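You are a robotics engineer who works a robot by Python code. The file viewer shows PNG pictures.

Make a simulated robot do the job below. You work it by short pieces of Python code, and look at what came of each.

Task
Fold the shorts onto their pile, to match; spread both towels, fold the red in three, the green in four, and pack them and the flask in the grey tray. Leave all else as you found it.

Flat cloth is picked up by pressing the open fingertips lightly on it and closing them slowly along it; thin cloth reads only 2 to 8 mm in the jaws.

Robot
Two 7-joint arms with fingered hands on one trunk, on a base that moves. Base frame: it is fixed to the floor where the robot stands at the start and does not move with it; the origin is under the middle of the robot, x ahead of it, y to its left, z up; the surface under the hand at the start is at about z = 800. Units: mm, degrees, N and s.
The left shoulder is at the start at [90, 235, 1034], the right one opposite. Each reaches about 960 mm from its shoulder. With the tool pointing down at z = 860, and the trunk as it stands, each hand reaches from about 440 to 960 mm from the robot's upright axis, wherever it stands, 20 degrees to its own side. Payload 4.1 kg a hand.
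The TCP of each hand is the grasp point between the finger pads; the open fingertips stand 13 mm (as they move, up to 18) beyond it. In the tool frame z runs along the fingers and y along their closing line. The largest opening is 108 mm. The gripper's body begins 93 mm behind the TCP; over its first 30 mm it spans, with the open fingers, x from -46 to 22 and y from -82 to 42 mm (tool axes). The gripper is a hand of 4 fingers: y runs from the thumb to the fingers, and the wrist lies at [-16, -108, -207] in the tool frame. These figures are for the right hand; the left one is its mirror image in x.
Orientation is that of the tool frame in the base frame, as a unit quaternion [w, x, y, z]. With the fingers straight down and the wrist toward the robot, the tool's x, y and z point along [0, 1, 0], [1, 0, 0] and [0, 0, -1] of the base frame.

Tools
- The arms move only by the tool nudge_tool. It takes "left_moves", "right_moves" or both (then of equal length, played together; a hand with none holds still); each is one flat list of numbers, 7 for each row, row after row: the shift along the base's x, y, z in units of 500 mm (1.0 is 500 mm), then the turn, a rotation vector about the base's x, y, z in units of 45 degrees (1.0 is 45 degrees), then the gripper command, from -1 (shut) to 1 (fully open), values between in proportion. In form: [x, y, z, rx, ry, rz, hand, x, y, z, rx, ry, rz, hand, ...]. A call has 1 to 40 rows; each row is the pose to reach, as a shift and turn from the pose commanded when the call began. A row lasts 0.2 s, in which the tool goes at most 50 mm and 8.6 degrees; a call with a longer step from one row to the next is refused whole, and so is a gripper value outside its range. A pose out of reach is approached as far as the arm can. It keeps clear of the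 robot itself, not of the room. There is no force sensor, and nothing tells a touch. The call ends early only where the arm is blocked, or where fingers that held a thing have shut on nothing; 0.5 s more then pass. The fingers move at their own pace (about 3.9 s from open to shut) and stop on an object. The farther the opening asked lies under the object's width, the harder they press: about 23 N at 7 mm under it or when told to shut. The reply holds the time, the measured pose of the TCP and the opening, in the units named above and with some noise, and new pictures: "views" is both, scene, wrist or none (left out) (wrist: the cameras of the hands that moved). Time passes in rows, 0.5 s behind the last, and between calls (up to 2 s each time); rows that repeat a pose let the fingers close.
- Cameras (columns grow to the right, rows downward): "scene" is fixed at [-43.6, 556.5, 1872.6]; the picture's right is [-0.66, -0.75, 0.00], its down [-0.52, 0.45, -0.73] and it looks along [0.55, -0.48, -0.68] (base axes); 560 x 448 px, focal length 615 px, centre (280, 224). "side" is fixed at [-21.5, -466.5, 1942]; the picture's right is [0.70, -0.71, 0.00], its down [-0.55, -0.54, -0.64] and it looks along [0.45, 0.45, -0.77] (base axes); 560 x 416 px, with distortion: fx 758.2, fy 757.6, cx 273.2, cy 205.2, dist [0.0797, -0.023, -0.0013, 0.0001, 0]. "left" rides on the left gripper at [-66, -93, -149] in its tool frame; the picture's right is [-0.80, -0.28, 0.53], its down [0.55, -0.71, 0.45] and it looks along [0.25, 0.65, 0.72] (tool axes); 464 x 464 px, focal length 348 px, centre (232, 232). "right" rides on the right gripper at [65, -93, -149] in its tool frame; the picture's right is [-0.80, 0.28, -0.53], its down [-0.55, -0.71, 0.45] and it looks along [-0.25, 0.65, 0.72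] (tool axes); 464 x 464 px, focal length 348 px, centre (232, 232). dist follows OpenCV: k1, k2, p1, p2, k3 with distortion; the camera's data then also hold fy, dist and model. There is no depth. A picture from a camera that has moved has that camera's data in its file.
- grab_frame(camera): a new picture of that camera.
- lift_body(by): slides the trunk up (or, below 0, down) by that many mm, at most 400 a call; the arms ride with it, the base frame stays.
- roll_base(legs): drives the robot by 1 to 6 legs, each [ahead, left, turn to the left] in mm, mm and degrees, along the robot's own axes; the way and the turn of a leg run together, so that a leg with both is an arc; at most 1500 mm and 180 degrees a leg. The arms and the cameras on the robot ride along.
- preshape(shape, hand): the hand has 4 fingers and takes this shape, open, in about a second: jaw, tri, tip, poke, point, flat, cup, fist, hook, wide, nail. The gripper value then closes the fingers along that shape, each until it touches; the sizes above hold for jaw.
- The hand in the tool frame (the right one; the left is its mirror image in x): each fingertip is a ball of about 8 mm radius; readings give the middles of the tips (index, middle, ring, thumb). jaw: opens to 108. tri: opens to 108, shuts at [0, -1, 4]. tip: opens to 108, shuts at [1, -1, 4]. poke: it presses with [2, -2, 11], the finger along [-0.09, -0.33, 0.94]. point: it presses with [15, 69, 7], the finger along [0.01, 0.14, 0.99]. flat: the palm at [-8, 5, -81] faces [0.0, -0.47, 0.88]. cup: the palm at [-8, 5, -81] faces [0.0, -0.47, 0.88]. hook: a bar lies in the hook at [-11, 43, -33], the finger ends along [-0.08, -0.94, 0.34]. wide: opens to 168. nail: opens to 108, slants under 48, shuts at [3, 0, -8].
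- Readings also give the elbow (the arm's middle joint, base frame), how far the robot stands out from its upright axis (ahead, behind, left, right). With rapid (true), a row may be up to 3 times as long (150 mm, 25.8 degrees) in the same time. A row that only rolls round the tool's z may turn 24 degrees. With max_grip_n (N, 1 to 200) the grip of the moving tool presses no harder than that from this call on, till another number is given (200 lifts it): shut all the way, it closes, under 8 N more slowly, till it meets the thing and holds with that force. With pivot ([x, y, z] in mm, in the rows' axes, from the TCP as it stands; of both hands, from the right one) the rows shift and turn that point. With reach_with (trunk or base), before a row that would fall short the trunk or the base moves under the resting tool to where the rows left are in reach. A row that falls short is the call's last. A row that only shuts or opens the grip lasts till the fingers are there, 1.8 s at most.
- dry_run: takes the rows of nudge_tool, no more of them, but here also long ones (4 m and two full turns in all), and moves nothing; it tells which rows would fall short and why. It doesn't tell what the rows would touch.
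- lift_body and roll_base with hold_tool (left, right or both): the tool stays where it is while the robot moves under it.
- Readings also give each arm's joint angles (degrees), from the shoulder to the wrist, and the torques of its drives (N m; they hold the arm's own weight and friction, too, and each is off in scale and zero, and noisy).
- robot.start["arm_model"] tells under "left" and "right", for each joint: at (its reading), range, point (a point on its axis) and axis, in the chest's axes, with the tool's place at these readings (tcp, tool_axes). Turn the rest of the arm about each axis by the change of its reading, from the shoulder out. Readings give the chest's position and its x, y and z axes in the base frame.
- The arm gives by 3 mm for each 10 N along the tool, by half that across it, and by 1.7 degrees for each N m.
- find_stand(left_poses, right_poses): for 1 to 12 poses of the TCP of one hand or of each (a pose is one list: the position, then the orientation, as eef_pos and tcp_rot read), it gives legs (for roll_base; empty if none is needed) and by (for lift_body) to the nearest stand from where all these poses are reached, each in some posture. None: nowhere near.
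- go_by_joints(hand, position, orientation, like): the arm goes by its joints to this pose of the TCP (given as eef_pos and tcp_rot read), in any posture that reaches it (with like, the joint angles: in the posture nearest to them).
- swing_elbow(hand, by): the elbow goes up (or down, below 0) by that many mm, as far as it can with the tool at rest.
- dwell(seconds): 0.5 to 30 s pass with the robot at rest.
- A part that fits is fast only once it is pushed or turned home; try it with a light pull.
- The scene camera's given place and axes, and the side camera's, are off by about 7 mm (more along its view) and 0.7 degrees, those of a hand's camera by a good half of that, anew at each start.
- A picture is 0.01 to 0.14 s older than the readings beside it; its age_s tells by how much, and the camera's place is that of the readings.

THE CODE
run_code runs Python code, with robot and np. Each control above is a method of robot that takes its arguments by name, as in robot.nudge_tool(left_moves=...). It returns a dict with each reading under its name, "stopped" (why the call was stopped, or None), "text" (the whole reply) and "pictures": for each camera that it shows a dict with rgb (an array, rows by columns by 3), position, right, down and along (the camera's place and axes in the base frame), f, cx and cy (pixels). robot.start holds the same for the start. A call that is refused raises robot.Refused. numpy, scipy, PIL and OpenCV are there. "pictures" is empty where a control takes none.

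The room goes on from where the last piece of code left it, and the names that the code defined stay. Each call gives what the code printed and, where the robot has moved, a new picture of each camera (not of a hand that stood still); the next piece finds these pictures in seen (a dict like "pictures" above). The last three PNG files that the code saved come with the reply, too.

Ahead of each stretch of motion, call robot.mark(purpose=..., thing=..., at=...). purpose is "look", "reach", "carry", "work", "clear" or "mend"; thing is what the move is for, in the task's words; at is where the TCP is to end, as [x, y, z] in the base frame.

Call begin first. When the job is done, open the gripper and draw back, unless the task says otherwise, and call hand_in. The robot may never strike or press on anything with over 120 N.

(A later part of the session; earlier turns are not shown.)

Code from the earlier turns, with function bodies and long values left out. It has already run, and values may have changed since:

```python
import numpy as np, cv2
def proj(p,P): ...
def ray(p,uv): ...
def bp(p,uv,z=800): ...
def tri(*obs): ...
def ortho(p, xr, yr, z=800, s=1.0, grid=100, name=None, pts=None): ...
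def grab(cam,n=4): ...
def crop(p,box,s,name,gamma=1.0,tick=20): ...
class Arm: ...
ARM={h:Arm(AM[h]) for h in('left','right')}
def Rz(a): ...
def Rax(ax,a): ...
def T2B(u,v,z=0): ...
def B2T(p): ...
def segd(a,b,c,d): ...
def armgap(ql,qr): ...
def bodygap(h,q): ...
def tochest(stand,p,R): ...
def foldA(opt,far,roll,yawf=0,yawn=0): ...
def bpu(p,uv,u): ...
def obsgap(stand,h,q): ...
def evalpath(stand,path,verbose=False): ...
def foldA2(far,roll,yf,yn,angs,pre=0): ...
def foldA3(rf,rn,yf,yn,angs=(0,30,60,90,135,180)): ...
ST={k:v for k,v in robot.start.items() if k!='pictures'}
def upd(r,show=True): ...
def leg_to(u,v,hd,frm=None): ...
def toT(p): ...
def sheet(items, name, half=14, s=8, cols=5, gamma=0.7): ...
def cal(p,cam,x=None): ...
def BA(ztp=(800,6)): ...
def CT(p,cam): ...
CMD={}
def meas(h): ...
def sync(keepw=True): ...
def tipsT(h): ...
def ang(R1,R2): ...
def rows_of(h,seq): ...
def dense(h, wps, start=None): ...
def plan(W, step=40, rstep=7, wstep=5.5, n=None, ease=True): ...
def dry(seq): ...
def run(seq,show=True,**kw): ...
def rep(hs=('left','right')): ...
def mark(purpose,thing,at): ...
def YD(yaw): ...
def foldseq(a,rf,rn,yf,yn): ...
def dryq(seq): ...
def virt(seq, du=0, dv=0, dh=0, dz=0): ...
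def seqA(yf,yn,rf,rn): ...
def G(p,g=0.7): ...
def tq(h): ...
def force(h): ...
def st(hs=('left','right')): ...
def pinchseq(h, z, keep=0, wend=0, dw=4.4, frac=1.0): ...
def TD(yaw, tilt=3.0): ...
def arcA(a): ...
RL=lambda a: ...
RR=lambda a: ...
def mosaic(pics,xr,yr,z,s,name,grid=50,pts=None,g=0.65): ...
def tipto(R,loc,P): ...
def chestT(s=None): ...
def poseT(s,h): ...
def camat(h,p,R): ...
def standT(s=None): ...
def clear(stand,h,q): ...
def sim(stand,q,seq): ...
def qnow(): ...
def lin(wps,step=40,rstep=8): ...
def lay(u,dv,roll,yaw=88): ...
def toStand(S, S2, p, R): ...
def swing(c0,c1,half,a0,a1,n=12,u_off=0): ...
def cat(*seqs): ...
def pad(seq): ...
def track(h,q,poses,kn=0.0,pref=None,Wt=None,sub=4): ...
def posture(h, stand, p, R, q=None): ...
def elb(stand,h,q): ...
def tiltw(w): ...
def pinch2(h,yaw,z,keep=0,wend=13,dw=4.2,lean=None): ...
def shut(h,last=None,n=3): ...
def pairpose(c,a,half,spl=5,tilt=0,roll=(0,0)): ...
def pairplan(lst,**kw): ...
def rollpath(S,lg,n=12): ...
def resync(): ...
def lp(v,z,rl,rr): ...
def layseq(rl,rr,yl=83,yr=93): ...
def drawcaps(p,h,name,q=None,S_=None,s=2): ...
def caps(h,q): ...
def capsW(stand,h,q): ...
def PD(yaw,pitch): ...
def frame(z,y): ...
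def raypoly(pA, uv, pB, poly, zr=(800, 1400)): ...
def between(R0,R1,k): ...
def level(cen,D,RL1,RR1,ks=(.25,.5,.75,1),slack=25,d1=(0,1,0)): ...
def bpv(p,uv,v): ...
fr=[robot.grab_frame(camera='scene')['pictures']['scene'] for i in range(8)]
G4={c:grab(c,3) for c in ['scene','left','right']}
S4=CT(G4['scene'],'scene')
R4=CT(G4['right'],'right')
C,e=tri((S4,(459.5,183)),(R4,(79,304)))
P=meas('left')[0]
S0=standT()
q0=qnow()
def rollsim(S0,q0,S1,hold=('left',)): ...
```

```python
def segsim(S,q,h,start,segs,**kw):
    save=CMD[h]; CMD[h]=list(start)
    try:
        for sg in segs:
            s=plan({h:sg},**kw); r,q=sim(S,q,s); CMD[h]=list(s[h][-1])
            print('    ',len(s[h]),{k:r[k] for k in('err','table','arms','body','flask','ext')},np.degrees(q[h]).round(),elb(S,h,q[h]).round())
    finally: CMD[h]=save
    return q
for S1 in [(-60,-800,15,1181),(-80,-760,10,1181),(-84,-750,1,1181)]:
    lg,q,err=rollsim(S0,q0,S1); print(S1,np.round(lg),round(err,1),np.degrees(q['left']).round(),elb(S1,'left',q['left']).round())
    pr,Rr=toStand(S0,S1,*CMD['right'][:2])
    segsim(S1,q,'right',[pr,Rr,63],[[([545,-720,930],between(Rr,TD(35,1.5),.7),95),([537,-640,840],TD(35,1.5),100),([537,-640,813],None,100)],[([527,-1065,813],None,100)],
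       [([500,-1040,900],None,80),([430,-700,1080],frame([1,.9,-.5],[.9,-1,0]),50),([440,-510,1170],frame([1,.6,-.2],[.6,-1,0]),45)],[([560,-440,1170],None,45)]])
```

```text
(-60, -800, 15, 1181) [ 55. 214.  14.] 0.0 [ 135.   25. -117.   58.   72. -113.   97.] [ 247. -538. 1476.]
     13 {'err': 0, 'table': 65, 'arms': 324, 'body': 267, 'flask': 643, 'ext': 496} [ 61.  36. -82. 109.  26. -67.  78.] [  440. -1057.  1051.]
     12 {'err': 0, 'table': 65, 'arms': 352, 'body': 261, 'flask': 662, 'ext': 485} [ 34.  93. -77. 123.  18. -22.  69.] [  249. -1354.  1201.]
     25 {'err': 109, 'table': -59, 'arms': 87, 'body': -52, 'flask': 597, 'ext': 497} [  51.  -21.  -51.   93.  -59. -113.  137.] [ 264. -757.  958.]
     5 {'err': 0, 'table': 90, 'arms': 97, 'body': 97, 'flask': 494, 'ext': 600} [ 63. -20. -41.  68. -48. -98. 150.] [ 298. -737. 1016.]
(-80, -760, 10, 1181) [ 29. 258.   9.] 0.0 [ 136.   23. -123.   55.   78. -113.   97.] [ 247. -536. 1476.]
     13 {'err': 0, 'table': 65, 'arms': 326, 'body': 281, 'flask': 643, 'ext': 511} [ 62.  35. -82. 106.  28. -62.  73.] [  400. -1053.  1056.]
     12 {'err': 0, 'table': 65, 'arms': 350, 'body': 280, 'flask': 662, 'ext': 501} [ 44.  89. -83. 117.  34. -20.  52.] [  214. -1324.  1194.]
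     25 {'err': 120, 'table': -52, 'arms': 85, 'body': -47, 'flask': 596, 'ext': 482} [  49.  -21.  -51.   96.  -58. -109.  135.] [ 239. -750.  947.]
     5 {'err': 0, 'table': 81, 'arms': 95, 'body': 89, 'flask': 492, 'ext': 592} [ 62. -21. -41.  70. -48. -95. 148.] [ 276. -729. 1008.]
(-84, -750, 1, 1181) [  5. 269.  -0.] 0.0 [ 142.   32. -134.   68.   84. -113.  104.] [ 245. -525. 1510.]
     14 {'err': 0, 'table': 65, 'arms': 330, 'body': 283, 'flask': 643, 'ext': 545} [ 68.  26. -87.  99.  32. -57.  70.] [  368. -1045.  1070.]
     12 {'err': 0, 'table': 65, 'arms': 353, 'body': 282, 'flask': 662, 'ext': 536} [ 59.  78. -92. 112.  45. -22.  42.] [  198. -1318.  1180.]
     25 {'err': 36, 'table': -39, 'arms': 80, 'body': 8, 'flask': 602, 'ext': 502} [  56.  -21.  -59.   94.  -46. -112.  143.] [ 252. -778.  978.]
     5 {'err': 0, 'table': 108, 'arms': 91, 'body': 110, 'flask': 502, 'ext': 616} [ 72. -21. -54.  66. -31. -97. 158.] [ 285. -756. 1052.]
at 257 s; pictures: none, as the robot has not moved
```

```python
def side(az,pitch,h='right'):
    z=Rz(az)@[np.cos(np.radians(pitch)),0,-np.sin(np.radians(pitch))]; y=Rz(az)@[0,-1 if h=='right' else 1,0]
    return frame(z,y)
for S1 in [(-84,-750,1,1181),(-150,-680,1,1181),(-150,-680,1,1300)]:
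  for az in (15,35,55):
    for pt in (0,25):
        q=posture('right',S1,[540,-440,1170],side(az,pt)); pc,Rc=tochest(S1,[540,-440,1170],side(az,pt)); x,R,_,_=ARM['right'].fk(q)
        print(S1,az,pt,np.degrees(q).round(),elb(S1,'right',q).round(),round(np.linalg.norm(x-pc)))
```

```text
(-84, -750, 1, 1181) 15 0 [  75.  -21.  -61.   62.  -35. -112.  170.] [ 287. -750. 1066.] 42
(-84, -750, 1, 1181) 15 25 [  97.  -21.  -64.   50.   11. -113.  170.] [ 288. -715. 1175.] 25
(-84, -750, 1, 1181) 35 0 [ 71. -15. -64.  73. -31. -96. 170.] [ 305. -787. 1046.] 0
(-84, -750, 1, 1181) 35 25 [  90.   -8.  -68.   79.   11. -109.  166.] [ 342. -791. 1159.] 0
(-84, -750, 1, 1181) 55 0 [ 69.  -2. -67.  88. -23. -80. 169.] [ 343. -864. 1044.] 0
(-84, -750, 1, 1181) 55 25 [ 80.  -1. -62.  91.   5. -93. 150.] [ 360. -848. 1110.] 0
(-150, -680, 1, 1181) 15 0 [  71.  -19.  -53.   56.  -41. -100.  170.] [ 226. -695. 1051.] 0
(-150, -680, 1, 1181) 15 25 [  84.  -15.  -54.   59.   -8. -113.  158.] [ 251. -692. 1122.] 0
(-150, -680, 1, 1181) 35 0 [ 70.  -4. -63.  79. -28. -91. 170.] [ 274. -785. 1045.] 0
(-150, -680, 1, 1181) 35 25 [  84.    1.  -65.   83.    7. -103.  160.] [ 303. -785. 1140.] 0
(-150, -680, 1, 1181) 55 0 [ 62.   4. -57.  89. -25. -68. 161.] [ 274. -845. 1010.] 0
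(-150, -680, 1, 1181) 55 25 [ 74.   6. -57.  93.   4. -86. 143.] [ 306. -837. 1089.] 0
(-150, -680, 1, 1300) 15 0 [ 52. -21. -50.  59. -60. -92. 170.] [ 177. -716. 1080.] 37
(-150, -680, 1, 1300) 15 25 [  75.  -15.  -67.   59.   -5. -109.  170.] [ 244. -709. 1187.] 0
(-150, -680, 1, 1300) 35 0 [ 49. -12. -55.  68. -53. -75. 170.] [ 192. -767. 1058.] 0
(-150, -680, 1, 1300) 35 25 [ 73.  -1. -72.  80.  -2. -98. 165.] [ 285. -793. 1182.] 0
(-150, -680, 1, 1300) 55 0 [ 50.   2. -60.  81. -40. -59. 170.] [ 228. -851. 1061.] 0
(-150, -680, 1, 1300) 55 25 [ 62.   4. -62.  89.  -7. -78. 146.] [ 274. -847. 1128.] 0
at 257 s; pictures: none, as the robot has not moved
```

```python
for S1 in [(-100,-700,0,1181),(-100,-700,0,1240)]:
    S0b=(S0[0],S0[1],S0[2],S1[3]); qq=dict(q0); qq['left']=track('left',q0['left'],[tochest(S0b,*CMD['left'][:2])]*4,0.005)[-1]
    lg,q,err=rollsim(S0b,qq,S1); print(S1,np.round(lg),round(err,1),np.degrees(q['left']).round(),elb(S1,'left',q['left']).round())
    pr,Rr=toStand(S0,S1,*CMD['right'][:2])
    for yw in (10,35):
        q1=segsim(S1,q,'right',[pr,Rr,63],[[([545,-720,930],between(Rr,TD(yw,1.5),.7),95),([537,-640,840],TD(yw,1.5),100),([537,-640,813],None,100)],[([527,-1065,813],None,100)]])
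        for nm,sg in dict(a=[([540,-1030,900],None,80),([560,-800,1100],between(TD(yw),side(60,25),.5),60),([470,-580,1215],side(55,25),45)],
                          b=[([540,-1030,900],None,80),([560,-850,1100],TD(55,20),60),([470,-580,1215],side(55,25),45)]).items():
            print('  ',yw,nm); segsim(S1,q1,'right',[np.array([527,-1065,813.]),TD(yw,1.5),100],[sg,[([470,-500,1205],side(42,25),45),([550,-435,1170],side(42,25),45)]])
```

```text
(-100, -700, 0, 1181) [-13. 320.  -1.] 0.1 [ 140.   25. -137.   58.   88. -113.  100.] [ 248. -527. 1492.]
     13 {'err': 0, 'table': 65, 'arms': 318, 'body': 276, 'flask': 616, 'ext': 539} [ 68.  26. -87. 100.  29. -72.  91.] [  347. -1003.  1070.]
     12 {'err': 0, 'table': 65, 'arms': 350, 'body': 276, 'flask': 635, 'ext': 529} [ 54.  77. -86. 111.  30. -34.  71.] [  164. -1276.  1162.]
   10 a
     19 {'err': 0, 'table': 76, 'arms': 107, 'body': 149, 'flask': 720, 'ext': 489} [  83.   28.  -65.  130.   21. -104.  162.] [ 372. -985. 1185.]
     6 {'err': 19, 'table': 301, 'arms': 72, 'body': 148, 'flask': 550, 'ext': 564} [  91.    4.  -74.   91.   18. -100.  169.] [ 358. -819. 1186.]
   10 b
     26 {'err': 0, 'table': 76, 'arms': 107, 'body': 147, 'flask': 720, 'ext': 489} [  78.   23.  -59.  129.   16. -107.  154.] [ 370. -966. 1140.]
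     6 {'err': 19, 'table': 260, 'arms': 72, 'body': 147, 'flask': 550, 'ext': 564} [  91.    4.  -74.   91.   18. -100.  169.] [ 358. -819. 1186.]
     13 {'err': 0, 'table': 65, 'arms': 330, 'body': 297, 'flask': 643, 'ext': 541} [ 66.  31. -85. 100.  34. -55.  65.] [  339. -1036.  1069.]
     12 {'err': 0, 'table': 65, 'arms': 351, 'body': 298, 'flask': 662, 'ext': 533} [ 63.  78. -95. 107.  63. -17.  25.] [  178. -1270.  1195.]
   35 a
     20 {'err': 0, 'table': 76, 'arms': 107, 'body': 149, 'flask': 720, 'ext': 526} [  82.   27.  -64.  130.   20. -105.  160.] [ 372. -981. 1175.]
     6 {'err': 19, 'table': 294, 'arms': 72, 'body': 147, 'flask': 550, 'ext': 564} [  91.    4.  -74.   91.   18. -100.  169.] [ 358. -819. 1186.]
   35 b
     26 {'err': 0, 'table': 76, 'arms': 107, 'body': 147, 'flask': 720, 'ext': 526} [  78.   23.  -59.  129.   16. -107.  154.] [ 370. -966. 1139.]
     6 {'err': 19, 'table': 260, 'arms': 72, 'body': 147, 'flask': 550, 'ext': 564} [  91.    4.  -74.   91.   18. -100.  169.] [ 358. -819. 1186.]
(-100, -700, 0, 1240) [-13. 320.  -1.] 0.0 [ 140.   27. -136.   70.   91. -113.  112.] [ 248. -514. 1553.]
     14 {'err': 0, 'table': 65, 'arms': 315, 'body': 275, 'flask': 616, 'ext': 561} [ 61.  23. -87.  93.  23. -69.  89.] [ 327. -995. 1078.]
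     12 {'err': 0, 'table': 65, 'arms': 353, 'body': 275, 'flask': 635, 'ext': 552} [ 47.  72. -84. 104.  23. -32.  74.] [  168. -1268.  1177.]
   10 a
     19 {'err': 0, 'table': 76, 'arms': 151, 'body': 148, 'flask': 720, 'ext': 512} [  72.   23.  -65.  129.    8. -104.  155.] [ 359. -976. 1156.]
     6 {'err': 14, 'table': 274, 'arms': 114, 'body': 148, 'flask': 550, 'ext': 564} [ 84.   2. -76.  90.  11. -99. 170.] [ 353. -820. 1197.]
   10 b
     26 {'err': 0, 'table': 76, 'arms': 151, 'body': 147, 'flask': 720, 'ext': 512} [  64.   16.  -58.  127.    1. -106.  143.] [ 341. -948. 1098.]
     6 {'err': 0, 'table': 180, 'arms': 103, 'body': 149, 'flask': 548, 'ext': 566} [ 66. -11. -56.  83. -16. -97. 144.] [ 294. -777. 1081.]
     14 {'err': 0, 'table': 65, 'arms': 332, 'body': 296, 'flask': 643, 'ext': 563} [ 60.  27. -84.  93.  28. -52.  62.] [  321. -1026.  1080.]
     12 {'err': 0, 'table': 65, 'arms': 353, 'body': 297, 'flask': 662, 'ext': 556} [ 57.  73. -96. 100.  53. -13.  31.] [  189. -1262.  1214.]
   35 a
     20 {'err': 0, 'table': 76, 'arms': 151, 'body': 148, 'flask': 720, 'ext': 547} [  69.   21.  -63.  128.    6. -105.  151.] [ 354. -967. 1135.]
     6 {'err': 14, 'table': 254, 'arms': 114, 'body': 148, 'flask': 550, 'ext': 564} [ 84.   2. -76.  90.  11. -99. 170.] [ 353. -820. 1197.]
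   35 b
     26 {'err': 0, 'table': 76, 'arms': 151, 'body': 147, 'flask': 720, 'ext': 547} [  64.   16.  -58.  127.    1. -106.  143.] [ 340. -947. 1096.]
     6 {'err': 0, 'table': 179, 'arms': 103, 'body': 149, 'flask': 548, 'ext': 566} [ 65. -11. -55.  83. -17. -96. 143.] [ 293. -776. 1080.]
at 257 s; pictures: none, as the robot has not moved
```

```python
mark('reach','red towel',[537,-625,813])
r=robot.roll_base(legs=[leg_to(-100,-700,4)],hold_tool='left'); upd(r,False); print(r['stopped'],[l for l in r['text'].split('\n') if 'short' in l]); sync(); rep(); print(standT())
print(CMD)
```

```text
None []
t 264.1 chest z 1181.6
  left [ 588.9 -460.2 1475. ] err [0. 0. 0.] 0.0deg w 0.8 q [ 136.   22. -127.   51.   80. -116.   97.] elb [ 249.3 -521.2 1472. ]
  right [ 497.9 -940.  1080.8] err [0. 0. 0.] 0.0deg w 63.0 q [ 23.  84. -19. 114. 140. -30.  24.] elb [  114.2 -1301.6  1155. ]
(np.float64(-97.2489840581671), np.float64(-704.8377650918361), 4.4, 1181.6)
{'left': [array([ 588.9, -460.2, 1475. ]), array([[-1. ,  0.1,  0.1],
       [ 0.1,  0.7,  0.7],
       [-0. ,  0.7, -0.7]]), 0.0], 'right': [array([ 497.9, -940. , 1080.8]), array([[-0. ,  1. , -0.2],
       [ 0.3,  0.2,  0.9],
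       [ 1. , -0. , -0.3]]), 64.0]}
at 265 s; pictures: scene, right, side
```

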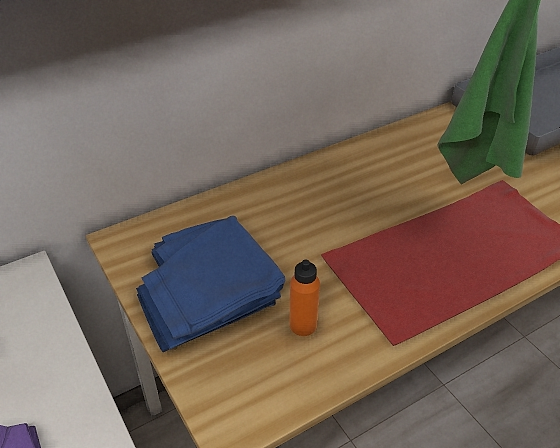

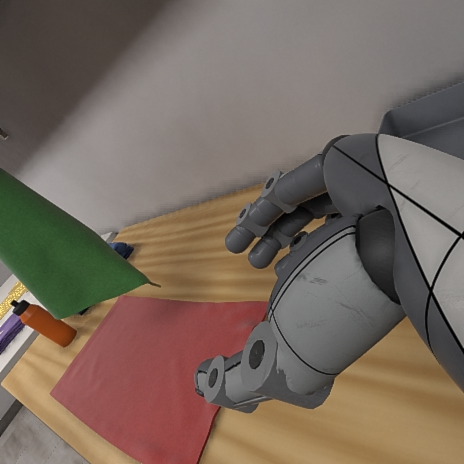

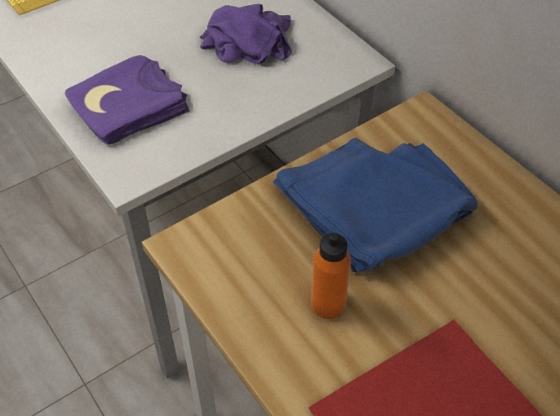

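```python
G5={c:grab(c,3) for c in ['scene','right']}
crop(G5['scene'],(420,60,560,200),5.5,'/tmp/a.png',gamma=0.6)
crop(G5['right'],(0,200,180,350),5,'/tmp/b.png',gamma=0.6)
Rr=CMD['right'][1]
seq=plan({'right':[([545,-720,930],between(Rr,TD(20,1.5),.7),92),([537,-628,845],TD(20,1.5),100),([537,-625,822],None,100)]})
print(len(seq['right']),dryq(seq),sim(standT(),qnow(),seq)[0])
```

```text
13 every row is in reach {'err': 0, 'flask': 622, 'table': 74, 'shelf': 999, 'wall': 471, 'arms': 326, 'body': 281, 'ext': 523}
at 266 s; pictures: scene, side, a.png, b.png
```

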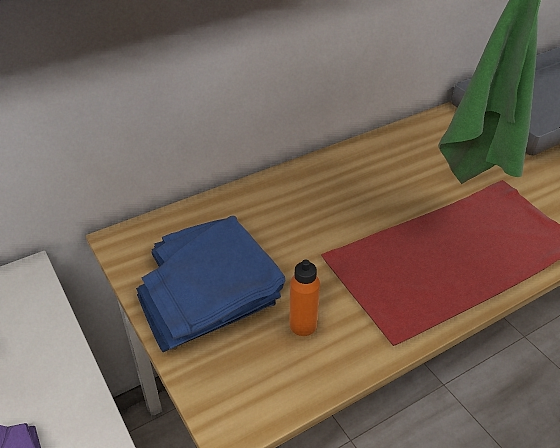

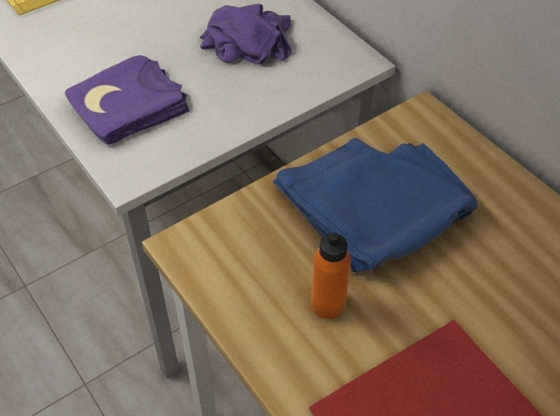

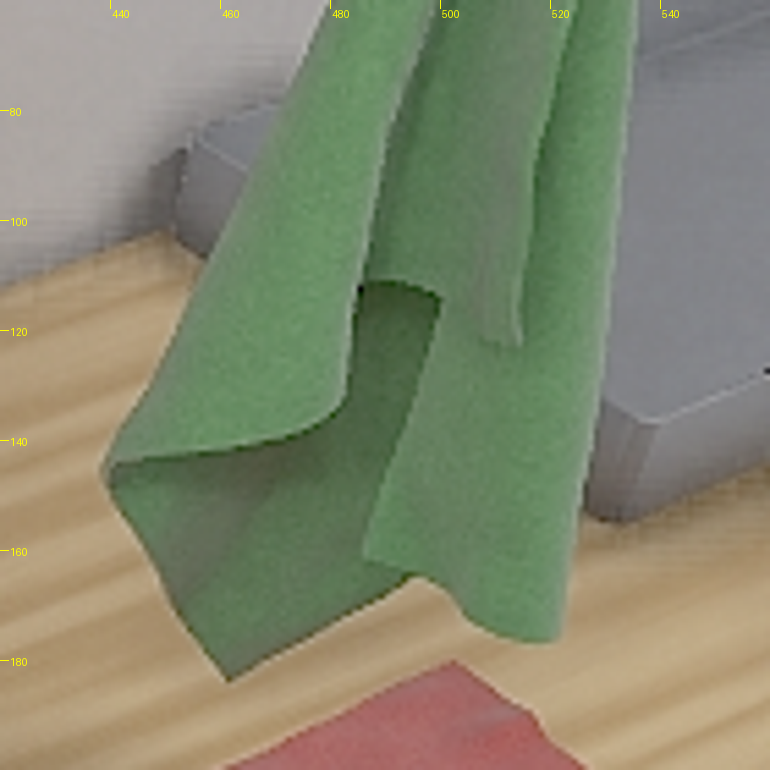

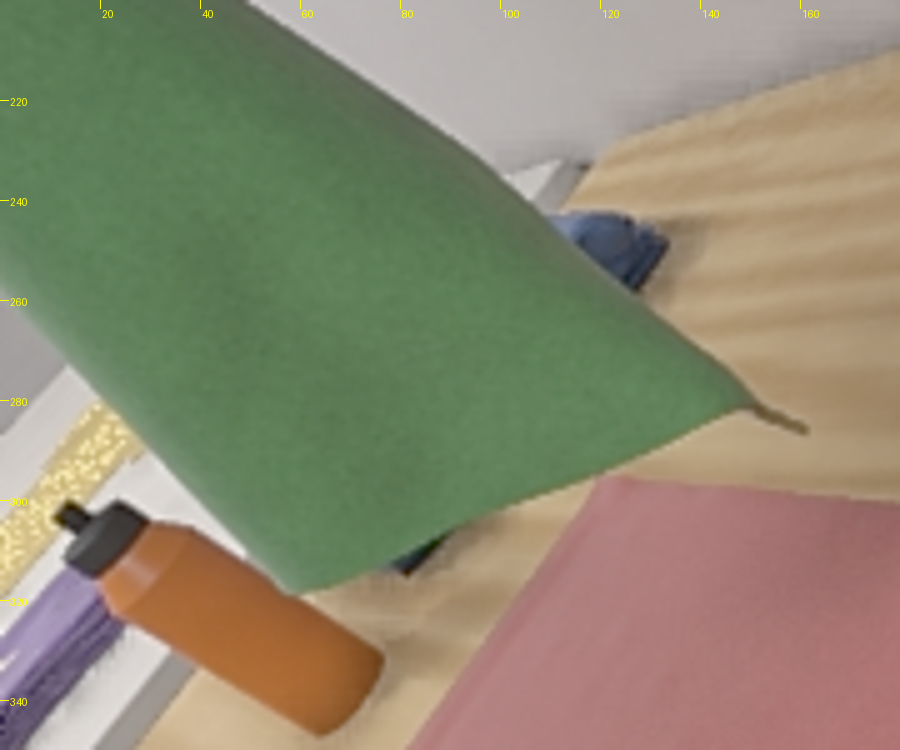

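```python
seq=plan({'right':[([545,-720,930],between(Rr,TD(20,1.5),.7),92),([537,-628,845],TD(20,1.5),100),([537,-625,822],None,100)]})
seq['right']+=[(np.array([537,-625,817.]),TD(20,1.5),100),(np.array([537,-625,813.5]),TD(20,1.5),100)]
mark('reach','red towel',[537,-625,813.5])
r=run(seq); st(['right'])
```

```text
t 269.5 chest z 1181.6
  right [ 536.9 -624.1  815.6] err [-0.1  0.9  2.1] 0.2deg w 101.8 q [ 64.  30. -83. 103.  28. -70.  82.] elb [  356.9 -1009.   1058. ]
  right cmd z 813.5 err [-0.1  0.9  2.1] w 101.8 tipz [4.8, 4.8, -0.2, 3.9] F [-4.5 -7.2 34.6]
at 270 s; pictures: scene, right, side
```

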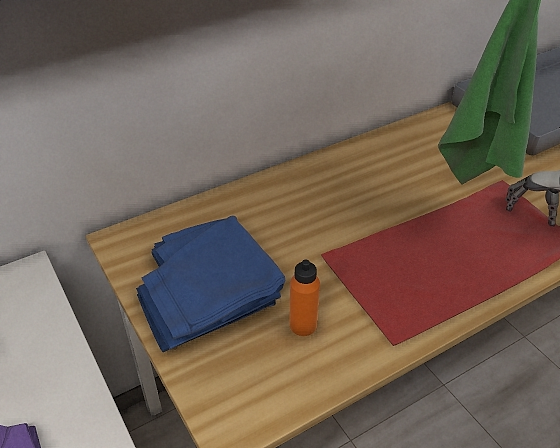

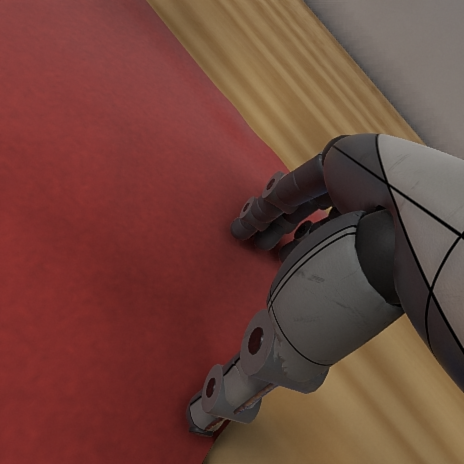

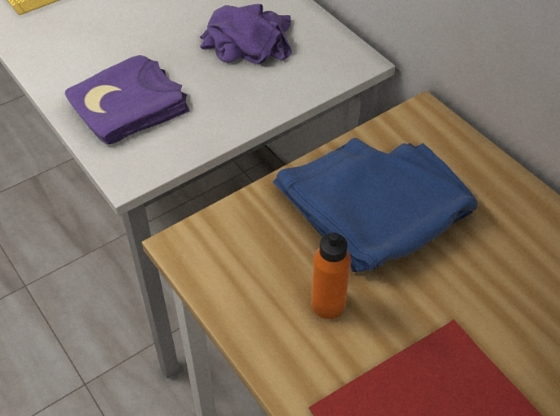

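```python
seq=plan({'right':[([534,-760,813.2],TD(20.5,1.5),100),([527,-1045,813.2],TD(21.5,1.5),100)]},step=32)
print(dryq(seq))
mark('carry','red towel',[527,-1045,813.2])
r=run(seq); st(['right'])
```

```text
every row is in reach
t 273.4 chest z 1181.5
  right [  526.9 -1043.4   815. ] err [-0.1  1.6  1.8] 0.5deg w 96.4 q [ 50.  82. -84. 113.  34. -28.  60.] elb [  176.9 -1276.5  1175. ]
  right cmd z 813.2 err [-0.1  1.6  1.8] w 96.4 tipz [4.0, 3.6, 0.1, 2.3] F [-13.8  -9.1  36.2]
at 274 s; pictures: scene, right, side
```

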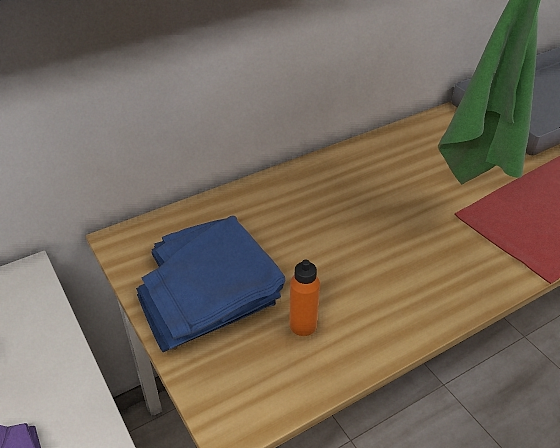

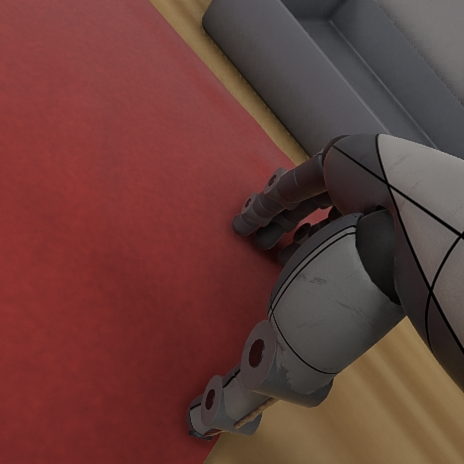

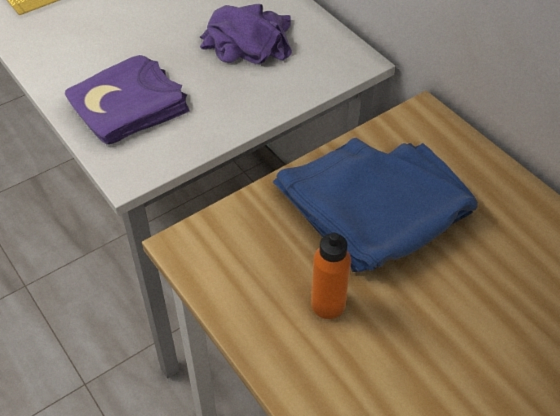

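```python
S=CT(seen['scene'],'scene'); print(bp(S,(455,214),804),bp(S,(550,282),804))
pl,Rl,_=CMD['left']; RL=TD(84,42)
W={'right':[([530,-1040,870],None,92),([560,-850,1050],TD(55,20),62),([480,-620,1170],side(55,25),52),([455,-535,1185],side(45,25),52)],
   'left':[(pl,Rl,0),(pl+[0,0,-20],Rl,0),([588,-455,1430],TD(83,42),0),([588,-452,1425],TD(83,42),0)]}
seq=plan(W,step=42,rstep=7.5); r,q=sim(standT(),qnow(),seq); print(len(seq['right']),r,{h:(np.degrees(q[h]).round(),elb(standT(),h,q[h]).round()) for h in q}); print(dryq(seq))
s2=cat(seq,{'right':[(np.array([455,-535,1185.])+k*np.array([100,113,-60.]),side(42,25),45) for k in (.25,.5,.75,1)],'left':[seq['left'][-1]]*4})
r,q=sim(standT(),qnow(),s2); print(r,{h:(np.degrees(q[h]).round(),elb(standT(),h,q[h]).round()) for h in q})
```

```text
[ 643.6 -468.5  804. ] [ 353.9 -490.6  804. ]
25 {'err': 40, 'flask': 656, 'table': 85, 'shelf': 999, 'wall': 415, 'arms': 117, 'body': 144, 'ext': 704} {'left': (array([ 138.,   25., -130.,   66.,   86., -113.,  108.]), array([ 243., -505., 1486.])), 'right': (array([  85.,   22.,  -71.,  121.,   18., -113.,  170.]), array([ 395., -908., 1179.]))}
every row is in reach
{'err': 40, 'flask': 521, 'table': 85, 'shelf': 999, 'wall': 415, 'arms': 117, 'body': 144, 'ext': 704} {'left': (array([ 138.,   25., -130.,   66.,   86., -113.,  108.]), array([ 243., -505., 1486.])), 'right': (array([  85.,    5.,  -75.,   90.,   12., -102.,  170.]), array([ 371., -805., 1147.]))}
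at 274 s; pictures: scene, side
```

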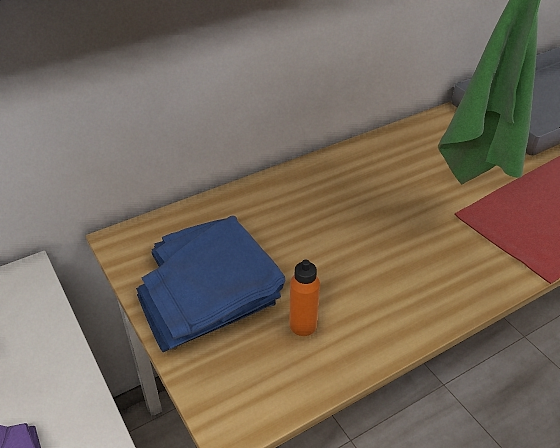

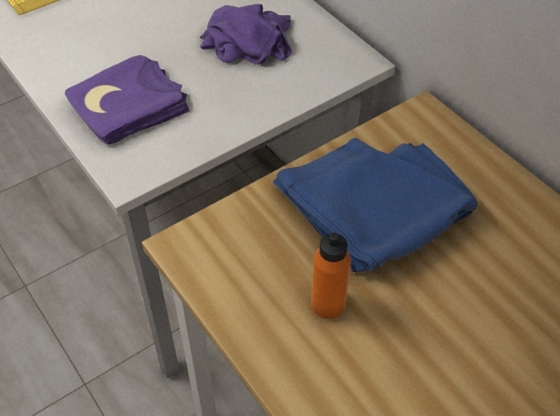

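```python
S5=CT(G5['scene'],'scene'); R5=CT(G5['right'],'right')
print(tri((S5,(461.5,184)),(R5,(161.5,286))), tri((S5,(521,176)),(R5,(59,318))), tri((S5,(524,140)),(R5,(25,285))))
def side(az,pitch,h='right',roll=0):
    z=Rz(az)@[np.cos(np.radians(pitch)),0,-np.sin(np.radians(pitch))]; y=Rz(az)@[0,-1 if h=='right' else 1,0]
    return frame(z,y)@Rax([0,0,1],roll)
for roll in (0,-15,15):
  W={'right':[([530,-1040,870],None,92),([560,-850,1030],TD(55,20),62),([500,-640,1140],side(62,22,roll=roll),52),([455,-525,1165],side(50,18,roll=roll),52)],
   'left':[(pl,Rl,0),(pl+[0,0,-20],Rl,0),([598,-460,1430],TD(83,42),0),([600,-460,1425],TD(83,42),0)]}
  seq=plan(W,step=42,rstep=7.5); r,q=sim(standT(),qnow(),seq); print(roll,len(seq['right']),r,{h:(np.degrees(q[h]).round(),elb(standT(),h,q[h]).round()) for h in q}); print(seq['right'][-1][1][:,1], camat('right',*seq['right'][-1][:2])['position'])
```

```text
(array([ 654. , -475.8,  895.2]), [1.4, 1.4]) (array([ 505. , -478.9, 1019. ]), [0.8, 0.8]) (array([ 522.2, -482.3, 1095.9]), [6.5, 6.5])
0 25 {'err': 0, 'flask': 652, 'table': 85, 'shelf': 999, 'wall': 409, 'arms': 113, 'body': 142, 'ext': 704} {'left': (array([ 136.,   22., -130.,   60.,   85., -113.,  106.]), array([ 254., -516., 1472.])), 'right': (array([  63.,    7.,  -60.,  121.,  -13., -112.,  146.]), array([ 344., -864., 1017.]))}
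[ 0.8 -0.6  0. ] [ 302.3 -557.  1273.3]
-15 23 {'err': 0, 'flask': 653, 'table': 80, 'shelf': 999, 'wall': 409, 'arms': 122, 'body': 149, 'ext': 704} {'left': (array([ 136.,   22., -130.,   60.,   85., -113.,  106.]), array([ 254., -516., 1472.])), 'right': (array([  55.,    5.,  -59.,  120.,  -26., -101.,  127.]), array([ 317., -868.,  973.]))}
[ 0.8 -0.6  0.2] [ 286.5 -554.7 1247.5]
15 27 {'err': 27, 'flask': 639, 'table': 85, 'shelf': 999, 'wall': 409, 'arms': 119, 'body': 152, 'ext': 704} {'left': (array([ 136.,   22., -130.,   60.,   85., -113.,  106.]), array([ 254., -516., 1472.])), 'right': (array([  71.,   13.,  -63.,  120.,    6., -113.,  170.]), array([ 372., -886., 1074.]))}
[ 0.7 -0.7 -0.2] [ 322.2 -564.5 1294.9]
at 274 s; pictures: none, as the robot has not moved
```

```python
W={'right':[([530,-1040,870],None,92),([560,-850,1030],TD(55,20),62),([495,-640,1135],side(62,22),52),([448,-520,1160],side(50,18),52)],
   'left':[(pl,Rl,0),(pl+[0,0,-20],Rl,0),([592,-460,1430],TD(83,42),0),([593,-460,1425],TD(83,42),0)]}
seq=plan(W,step=42,rstep=7.5); print(dryq(seq),sim(standT(),qnow(),seq)[0])
mark('reach','green towel corner',[448,-520,1160])
r=run(seq)
G6={c:grab(c,3) for c in ['right','scene']}
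crop(G6['scene'],(420,60,560,220),5.5,'/tmp/a.png',gamma=0.6)
crop(G6['right'],(0,120,300,464),2.8,'/tmp/b.png',gamma=0.6)
```

```text
every row is in reach {'err': 0, 'flask': 647, 'table': 85, 'shelf': 999, 'wall': 415, 'arms': 119, 'body': 138, 'ext': 704}
t 279.9 chest z 1181.4
  right [ 448.1 -519.7 1160.2] err [0.1 0.3 0.2] 0.5deg w 51.9 q [  64.    6.  -62.  121.  -14. -113.  146.] elb [ 340.1 -858.6 1020. ]
  left [ 591.7 -458.4 1424.5] err [-1.3  1.6 -0.5] 0.2deg w 0.8 q [ 136.   25. -126.   64.   83. -115.  108.] elb [ 246.1 -502.4 1479. ]
at 282 s; pictures: scene, right, left, side, a.png, b.png
```

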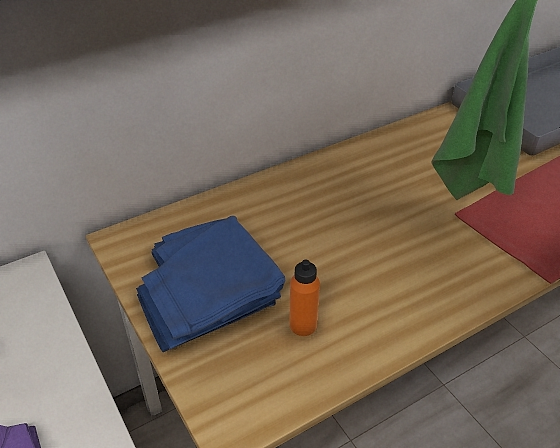

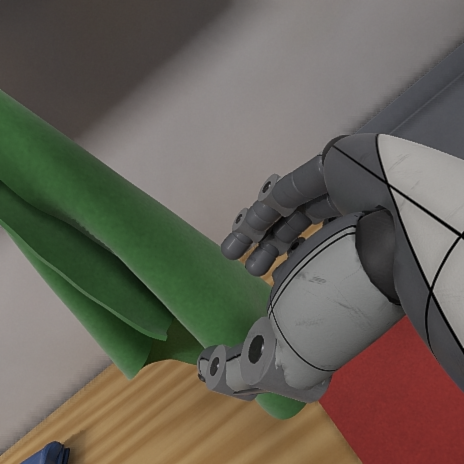

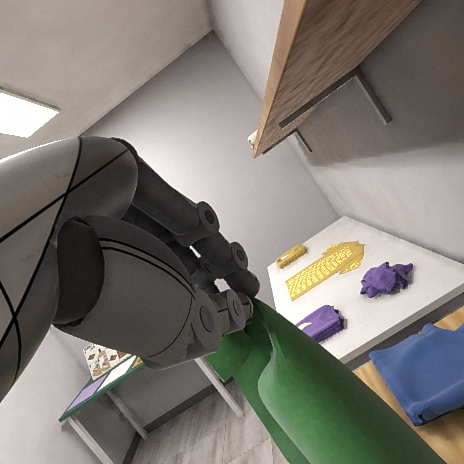

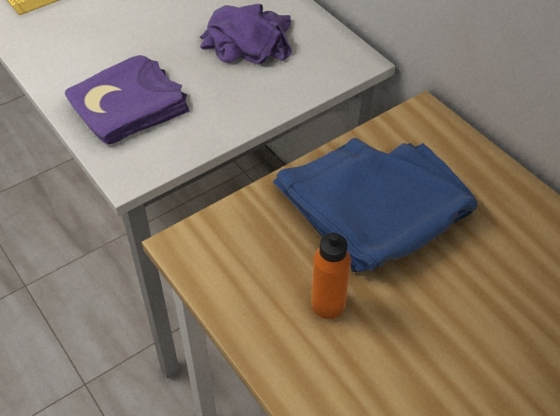

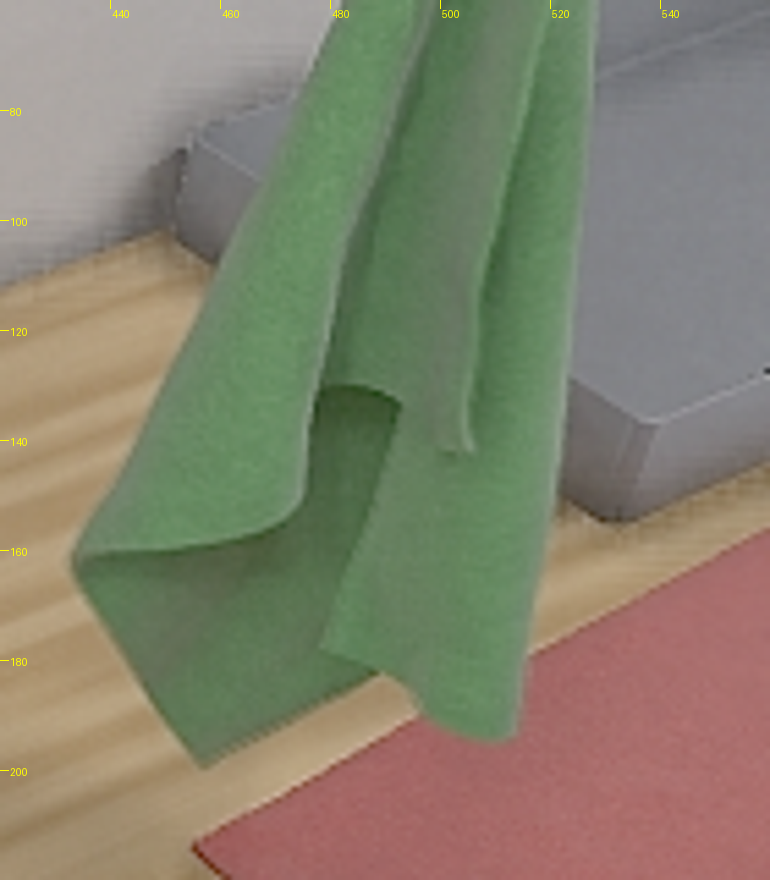

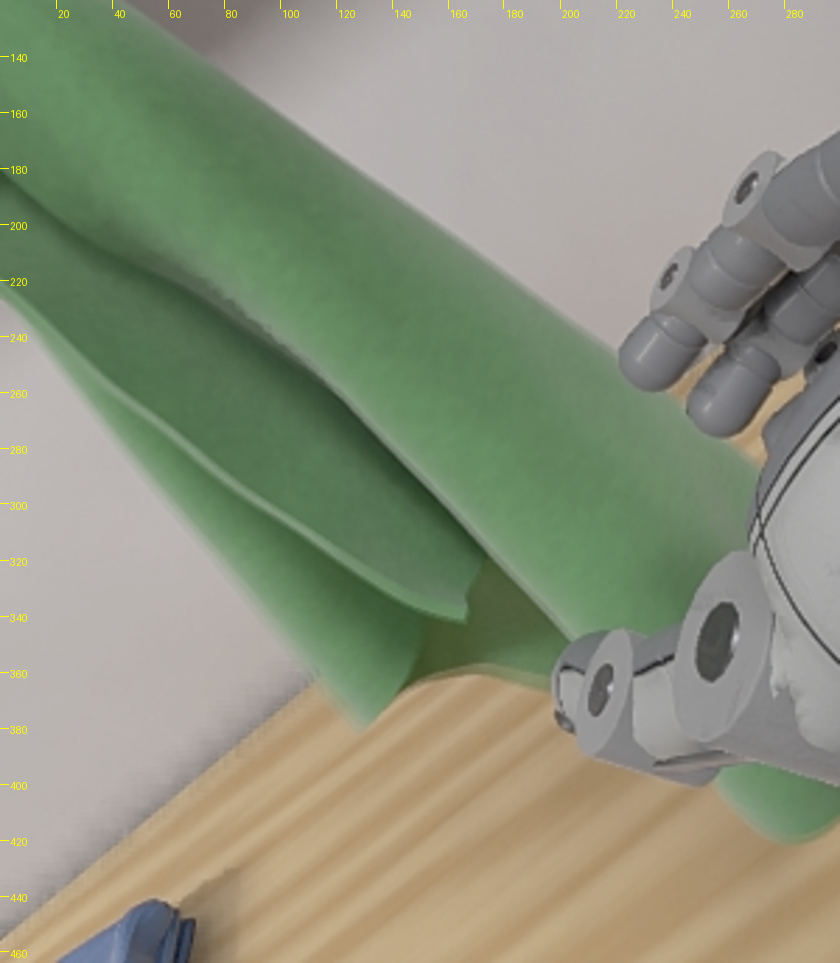

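```python
for i in range(4): robot.grab_frame(camera='scene')
G6={c:grab(c,3) for c in ['right','scene']}
crop(G6['scene'],(470,80,530,160),10,'/tmp/a.png',gamma=0.6,tick=10)
crop(G6['right'],(60,240,220,400),5,'/tmp/b.png',gamma=0.6,tick=10)
S6=CT(G6['scene'],'scene'); R6=CT(G6['right'],'right')
D,e=tri((S6,(506,142)),(R6,(166,341))); P=meas('left')[0]; print(D,e,np.linalg.norm(D-P))
edge=[(166,341),(145,335),(120,319),(90,298),(60,274),(35,255),(0,220)]
for uv in [(504.8,135),(505,128),(505.8,120),(507,112),(509,100),(514,80)]: print(uv,raypoly(S6,uv,R6,edge))
bot=[(166,341),(167,333),(173,319),(180,300)]
for uv in [(501,141),(497,138),(493,134)]: print('bot',uv,raypoly(S6,uv,R6,bot))
```

```text
[ 536.8 -436.2 1106.2] [0.0, 0.0] 323.76852938947
(504.8, 135) (array([ 538.8, -427.9, 1125.9]), np.float64(0.1), array([142. , 333.1]))
(505, 128) (array([ 541.4, -425.3, 1142.9]), np.float64(0.2), array([124.7, 321.8]))
(505.8, 120) (array([ 543.5, -423.2, 1162.1]), np.float64(0.2), array([104.9, 308.5]))
(507, 112) (array([ 545.2, -422. , 1180.8]), np.float64(0.2), array([ 85.6, 294.3]))
(509, 100) (array([ 548.1, -421.2, 1207.8]), np.float64(0.3), array([ 56.9, 271.5]))
(514, 80) (array([ 551.2, -423.2, 1250.8]), np.float64(0.3), array([  9.2, 229. ]))
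bot (501, 141) (array([ 548.7, -435. , 1102.1]), np.float64(0.1), array([166.8, 335.5]))
bot (497, 138) (array([ 563.7, -439.6, 1099.3]), np.float64(0.0), array([171.1, 323.6]))
bot (493, 134) (array([ 581.8, -447. , 1096.4]), np.float64(0.1), array([176.8, 309. ]))
at 282 s; pictures: a.png, b.png
```

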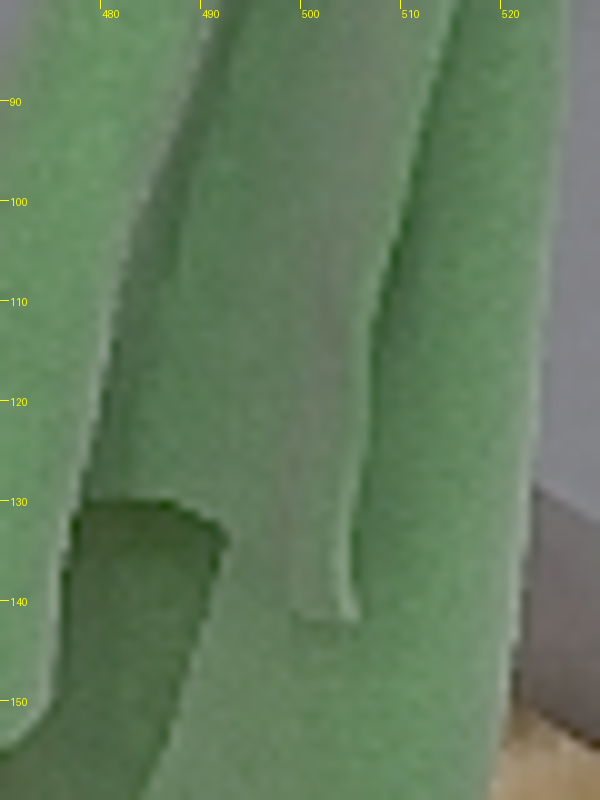

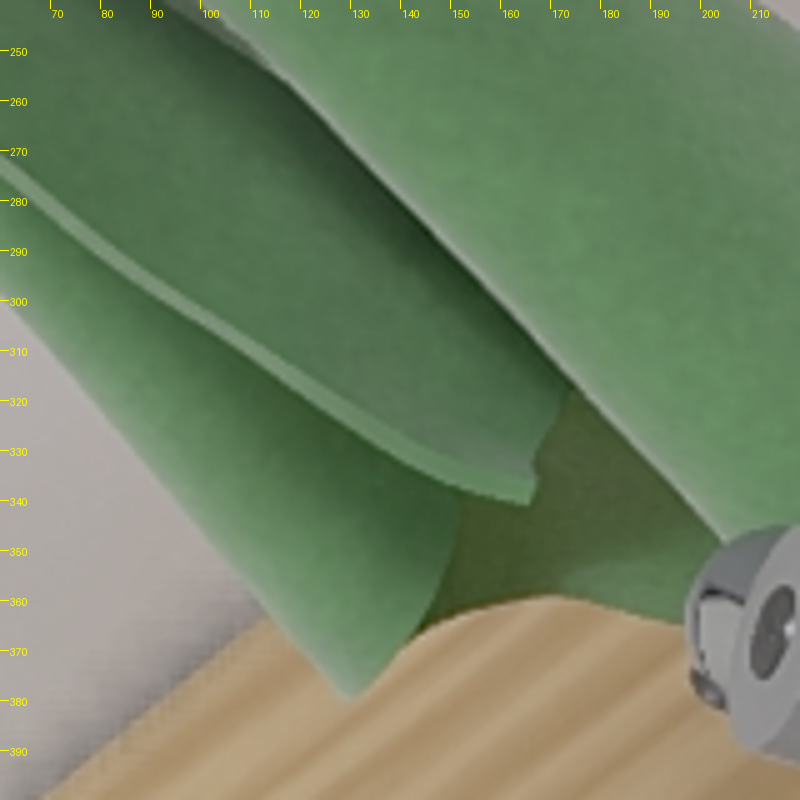

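```python
Sx=standT(); qn=qnow()
def reach(h,S,q,p0,R0,p,R,n=10):
    P=[tochest(S,np.array(p0)+(np.array(p)-p0)*k,between(R0,R,k)) for k in np.linspace(0,1,n)]
    q=track(h,q,P+[P[-1]]*2,0.005,sub=5)[-1]; x,Rx,pts,_=ARM[h].fk(q); return q,round(max(np.linalg.norm(x-P[-1][0]),ang(Rx,P[-1][1])*3)),int(np.linalg.norm(pts[5]-pts[1]))
for dz in (0,100):
    S1=(Sx[0],Sx[1],Sx[2],Sx[3]+dz)
    for pos in ([593,-460,1425],[560,-460,1410],[560,-420,1410]):
        for yw,pt in ((100,30),(110,20),(120,10),(110,42)):
            q,e,ex=reach('left',S1,qn['left'],*CMD['left'][:2],pos,TD(yw,pt))
            if e<3: print('L',dz,pos,yw,pt,np.degrees(q).round(),ex,np.round(clear(S1,'left',q)))
    for pos in ([560,-435,1128],[535,-445,1113],[535,-405,1113]):
        for az,pt,ro in ((25,18,0),(15,10,0),(15,10,-15),(5,10,-25),(0,0,-20)):
            q,e,ex=reach('right',S1,qn['right'],*CMD['right'][:2],pos,side(az,pt,roll=ro))
            if e<3: print('R',dz,pos,az,pt,ro,np.degrees(q).round(),ex,elb(S1,'right',q).round(),int(bodygap('right',q)))
```

```text
R 0 [560, -435, 1128] 25 18 0 [  74.  -10.  -62.   73.  -16. -110.  162.] 602 [ 316. -739. 1064.] 189
R 0 [560, -435, 1128] 15 10 0 [  73.  -17.  -61.   60.  -26. -111.  169.] 636 [ 288. -704. 1059.] 159
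R 0 [560, -435, 1128] 15 10 -15 [  75.  -13.  -70.   63.  -25. -111.  161.] 630 [ 306. -723. 1066.] 180
R 0 [560, -435, 1128] 5 10 -25 [  75.  -19.  -66.   49.  -34. -112.  153.] 662 [ 278. -689. 1064.] 151
R 0 [535, -445, 1113] 25 18 0 [  68.  -11.  -61.   78.  -22. -112.  159.] 581 [ 303. -742. 1033.] 174
R 0 [535, -445, 1113] 15 10 0 [  67.  -18.  -59.   65.  -34. -113.  166.] 618 [ 274. -709. 1026.] 141
R 0 [535, -445, 1113] 15 10 -15 [  69.  -14.  -67.   67.  -34. -113.  157.] 612 [ 294. -729. 1033.] 165
R 0 [535, -445, 1113] 5 10 -25 [  68.  -20.  -63.   54.  -44. -113.  149.] 644 [ 268. -698. 1031.] 136
R 0 [535, -405, 1113] 25 18 0 [  73.  -16.  -62.   69.  -18. -110.  163.] 616 [ 293. -711. 1057.] 165
R 0 [535, -405, 1113] 15 10 -15 [  74.  -19.  -70.   56.  -27. -111.  163.] 646 [ 279. -694. 1059.] 153
L 100 [560, -460, 1410] 100 30 [ 137.   17. -142.   65.  116. -113.  124.] 672 [704. 463. 999. 402.]
L 100 [560, -420, 1410] 100 30 [ 136.   23. -139.   69.  111. -113.  126.] 662 [675. 463. 999. 402.]
R 100 [560, -435, 1128] 25 18 0 [  65.  -11.  -68.   69.  -20. -105.  169.] 614 [ 294. -750. 1111.] 166
R 100 [560, -435, 1128] 15 10 -15 [  66.  -15.  -75.   55.  -29. -107.  170.] 650 [ 279. -724. 1116.] 149
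R 100 [560, -435, 1128] 5 10 -25 [  72.  -21.  -83.   41.  -20. -111.  168.] 684 [ 264. -688. 1141.] 139
R 100 [535, -445, 1113] 25 18 0 [  61.  -10.  -70.   74.  -22. -108.  169.] 596 [ 288. -760. 1092.] 161
R 100 [535, -445, 1113] 15 10 -15 [  63.  -14.  -78.   60.  -30. -111.  170.] 634 [ 278. -737. 1101.] 150
R 100 [535, -445, 1113] 5 10 -25 [  64.  -21.  -76.   46.  -35. -112.  163.] 668 [ 252. -701. 1105.] 121
R 100 [535, -405, 1113] 25 18 0 [  63.  -17.  -68.   63.  -24. -104.  170.] 630 [ 266. -720. 1102.] 135
at 282 s; pictures: none, as the robot has not moved
```

```python
seq=plan({'right':[([470,-462,1146],side(30,14,roll=-6),42),([512,-428,1133],side(19,10,roll=-12),37),([561,-429,1126],side(14,10,roll=-12),37)]},step=22,rstep=6)
print(len(seq['right']),dryq(seq),sim(standT(),qnow(),seq)[0])
mark('reach','green towel corner',[561,-429,1126])
r=run(seq)
G7={c:grab(c,1) for c in ['right','scene']}
crop(G7['scene'],(440,60,560,220),5.5,'/tmp/a.png',gamma=0.6)
crop(G7['right'],(100,180,340,420),3.5,'/tmp/b.png',gamma=0.6)
```

```text
10 every row is in reach {'err': 0, 'flask': 427, 'table': 109, 'shelf': 999, 'wall': 560, 'arms': 107, 'body': 146, 'ext': 642}
t 285.1 chest z 1181.0
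  right [ 561.3 -428.3 1125.9] err [ 0.3  0.7 -0.1] 0.4deg w 38.2 q [  80.  -13.  -74.   61.  -15. -114.  168.] elb [ 304.9 -713.5 1090. ]
at 286 s; pictures: scene, right, side, a.png, b.png
```

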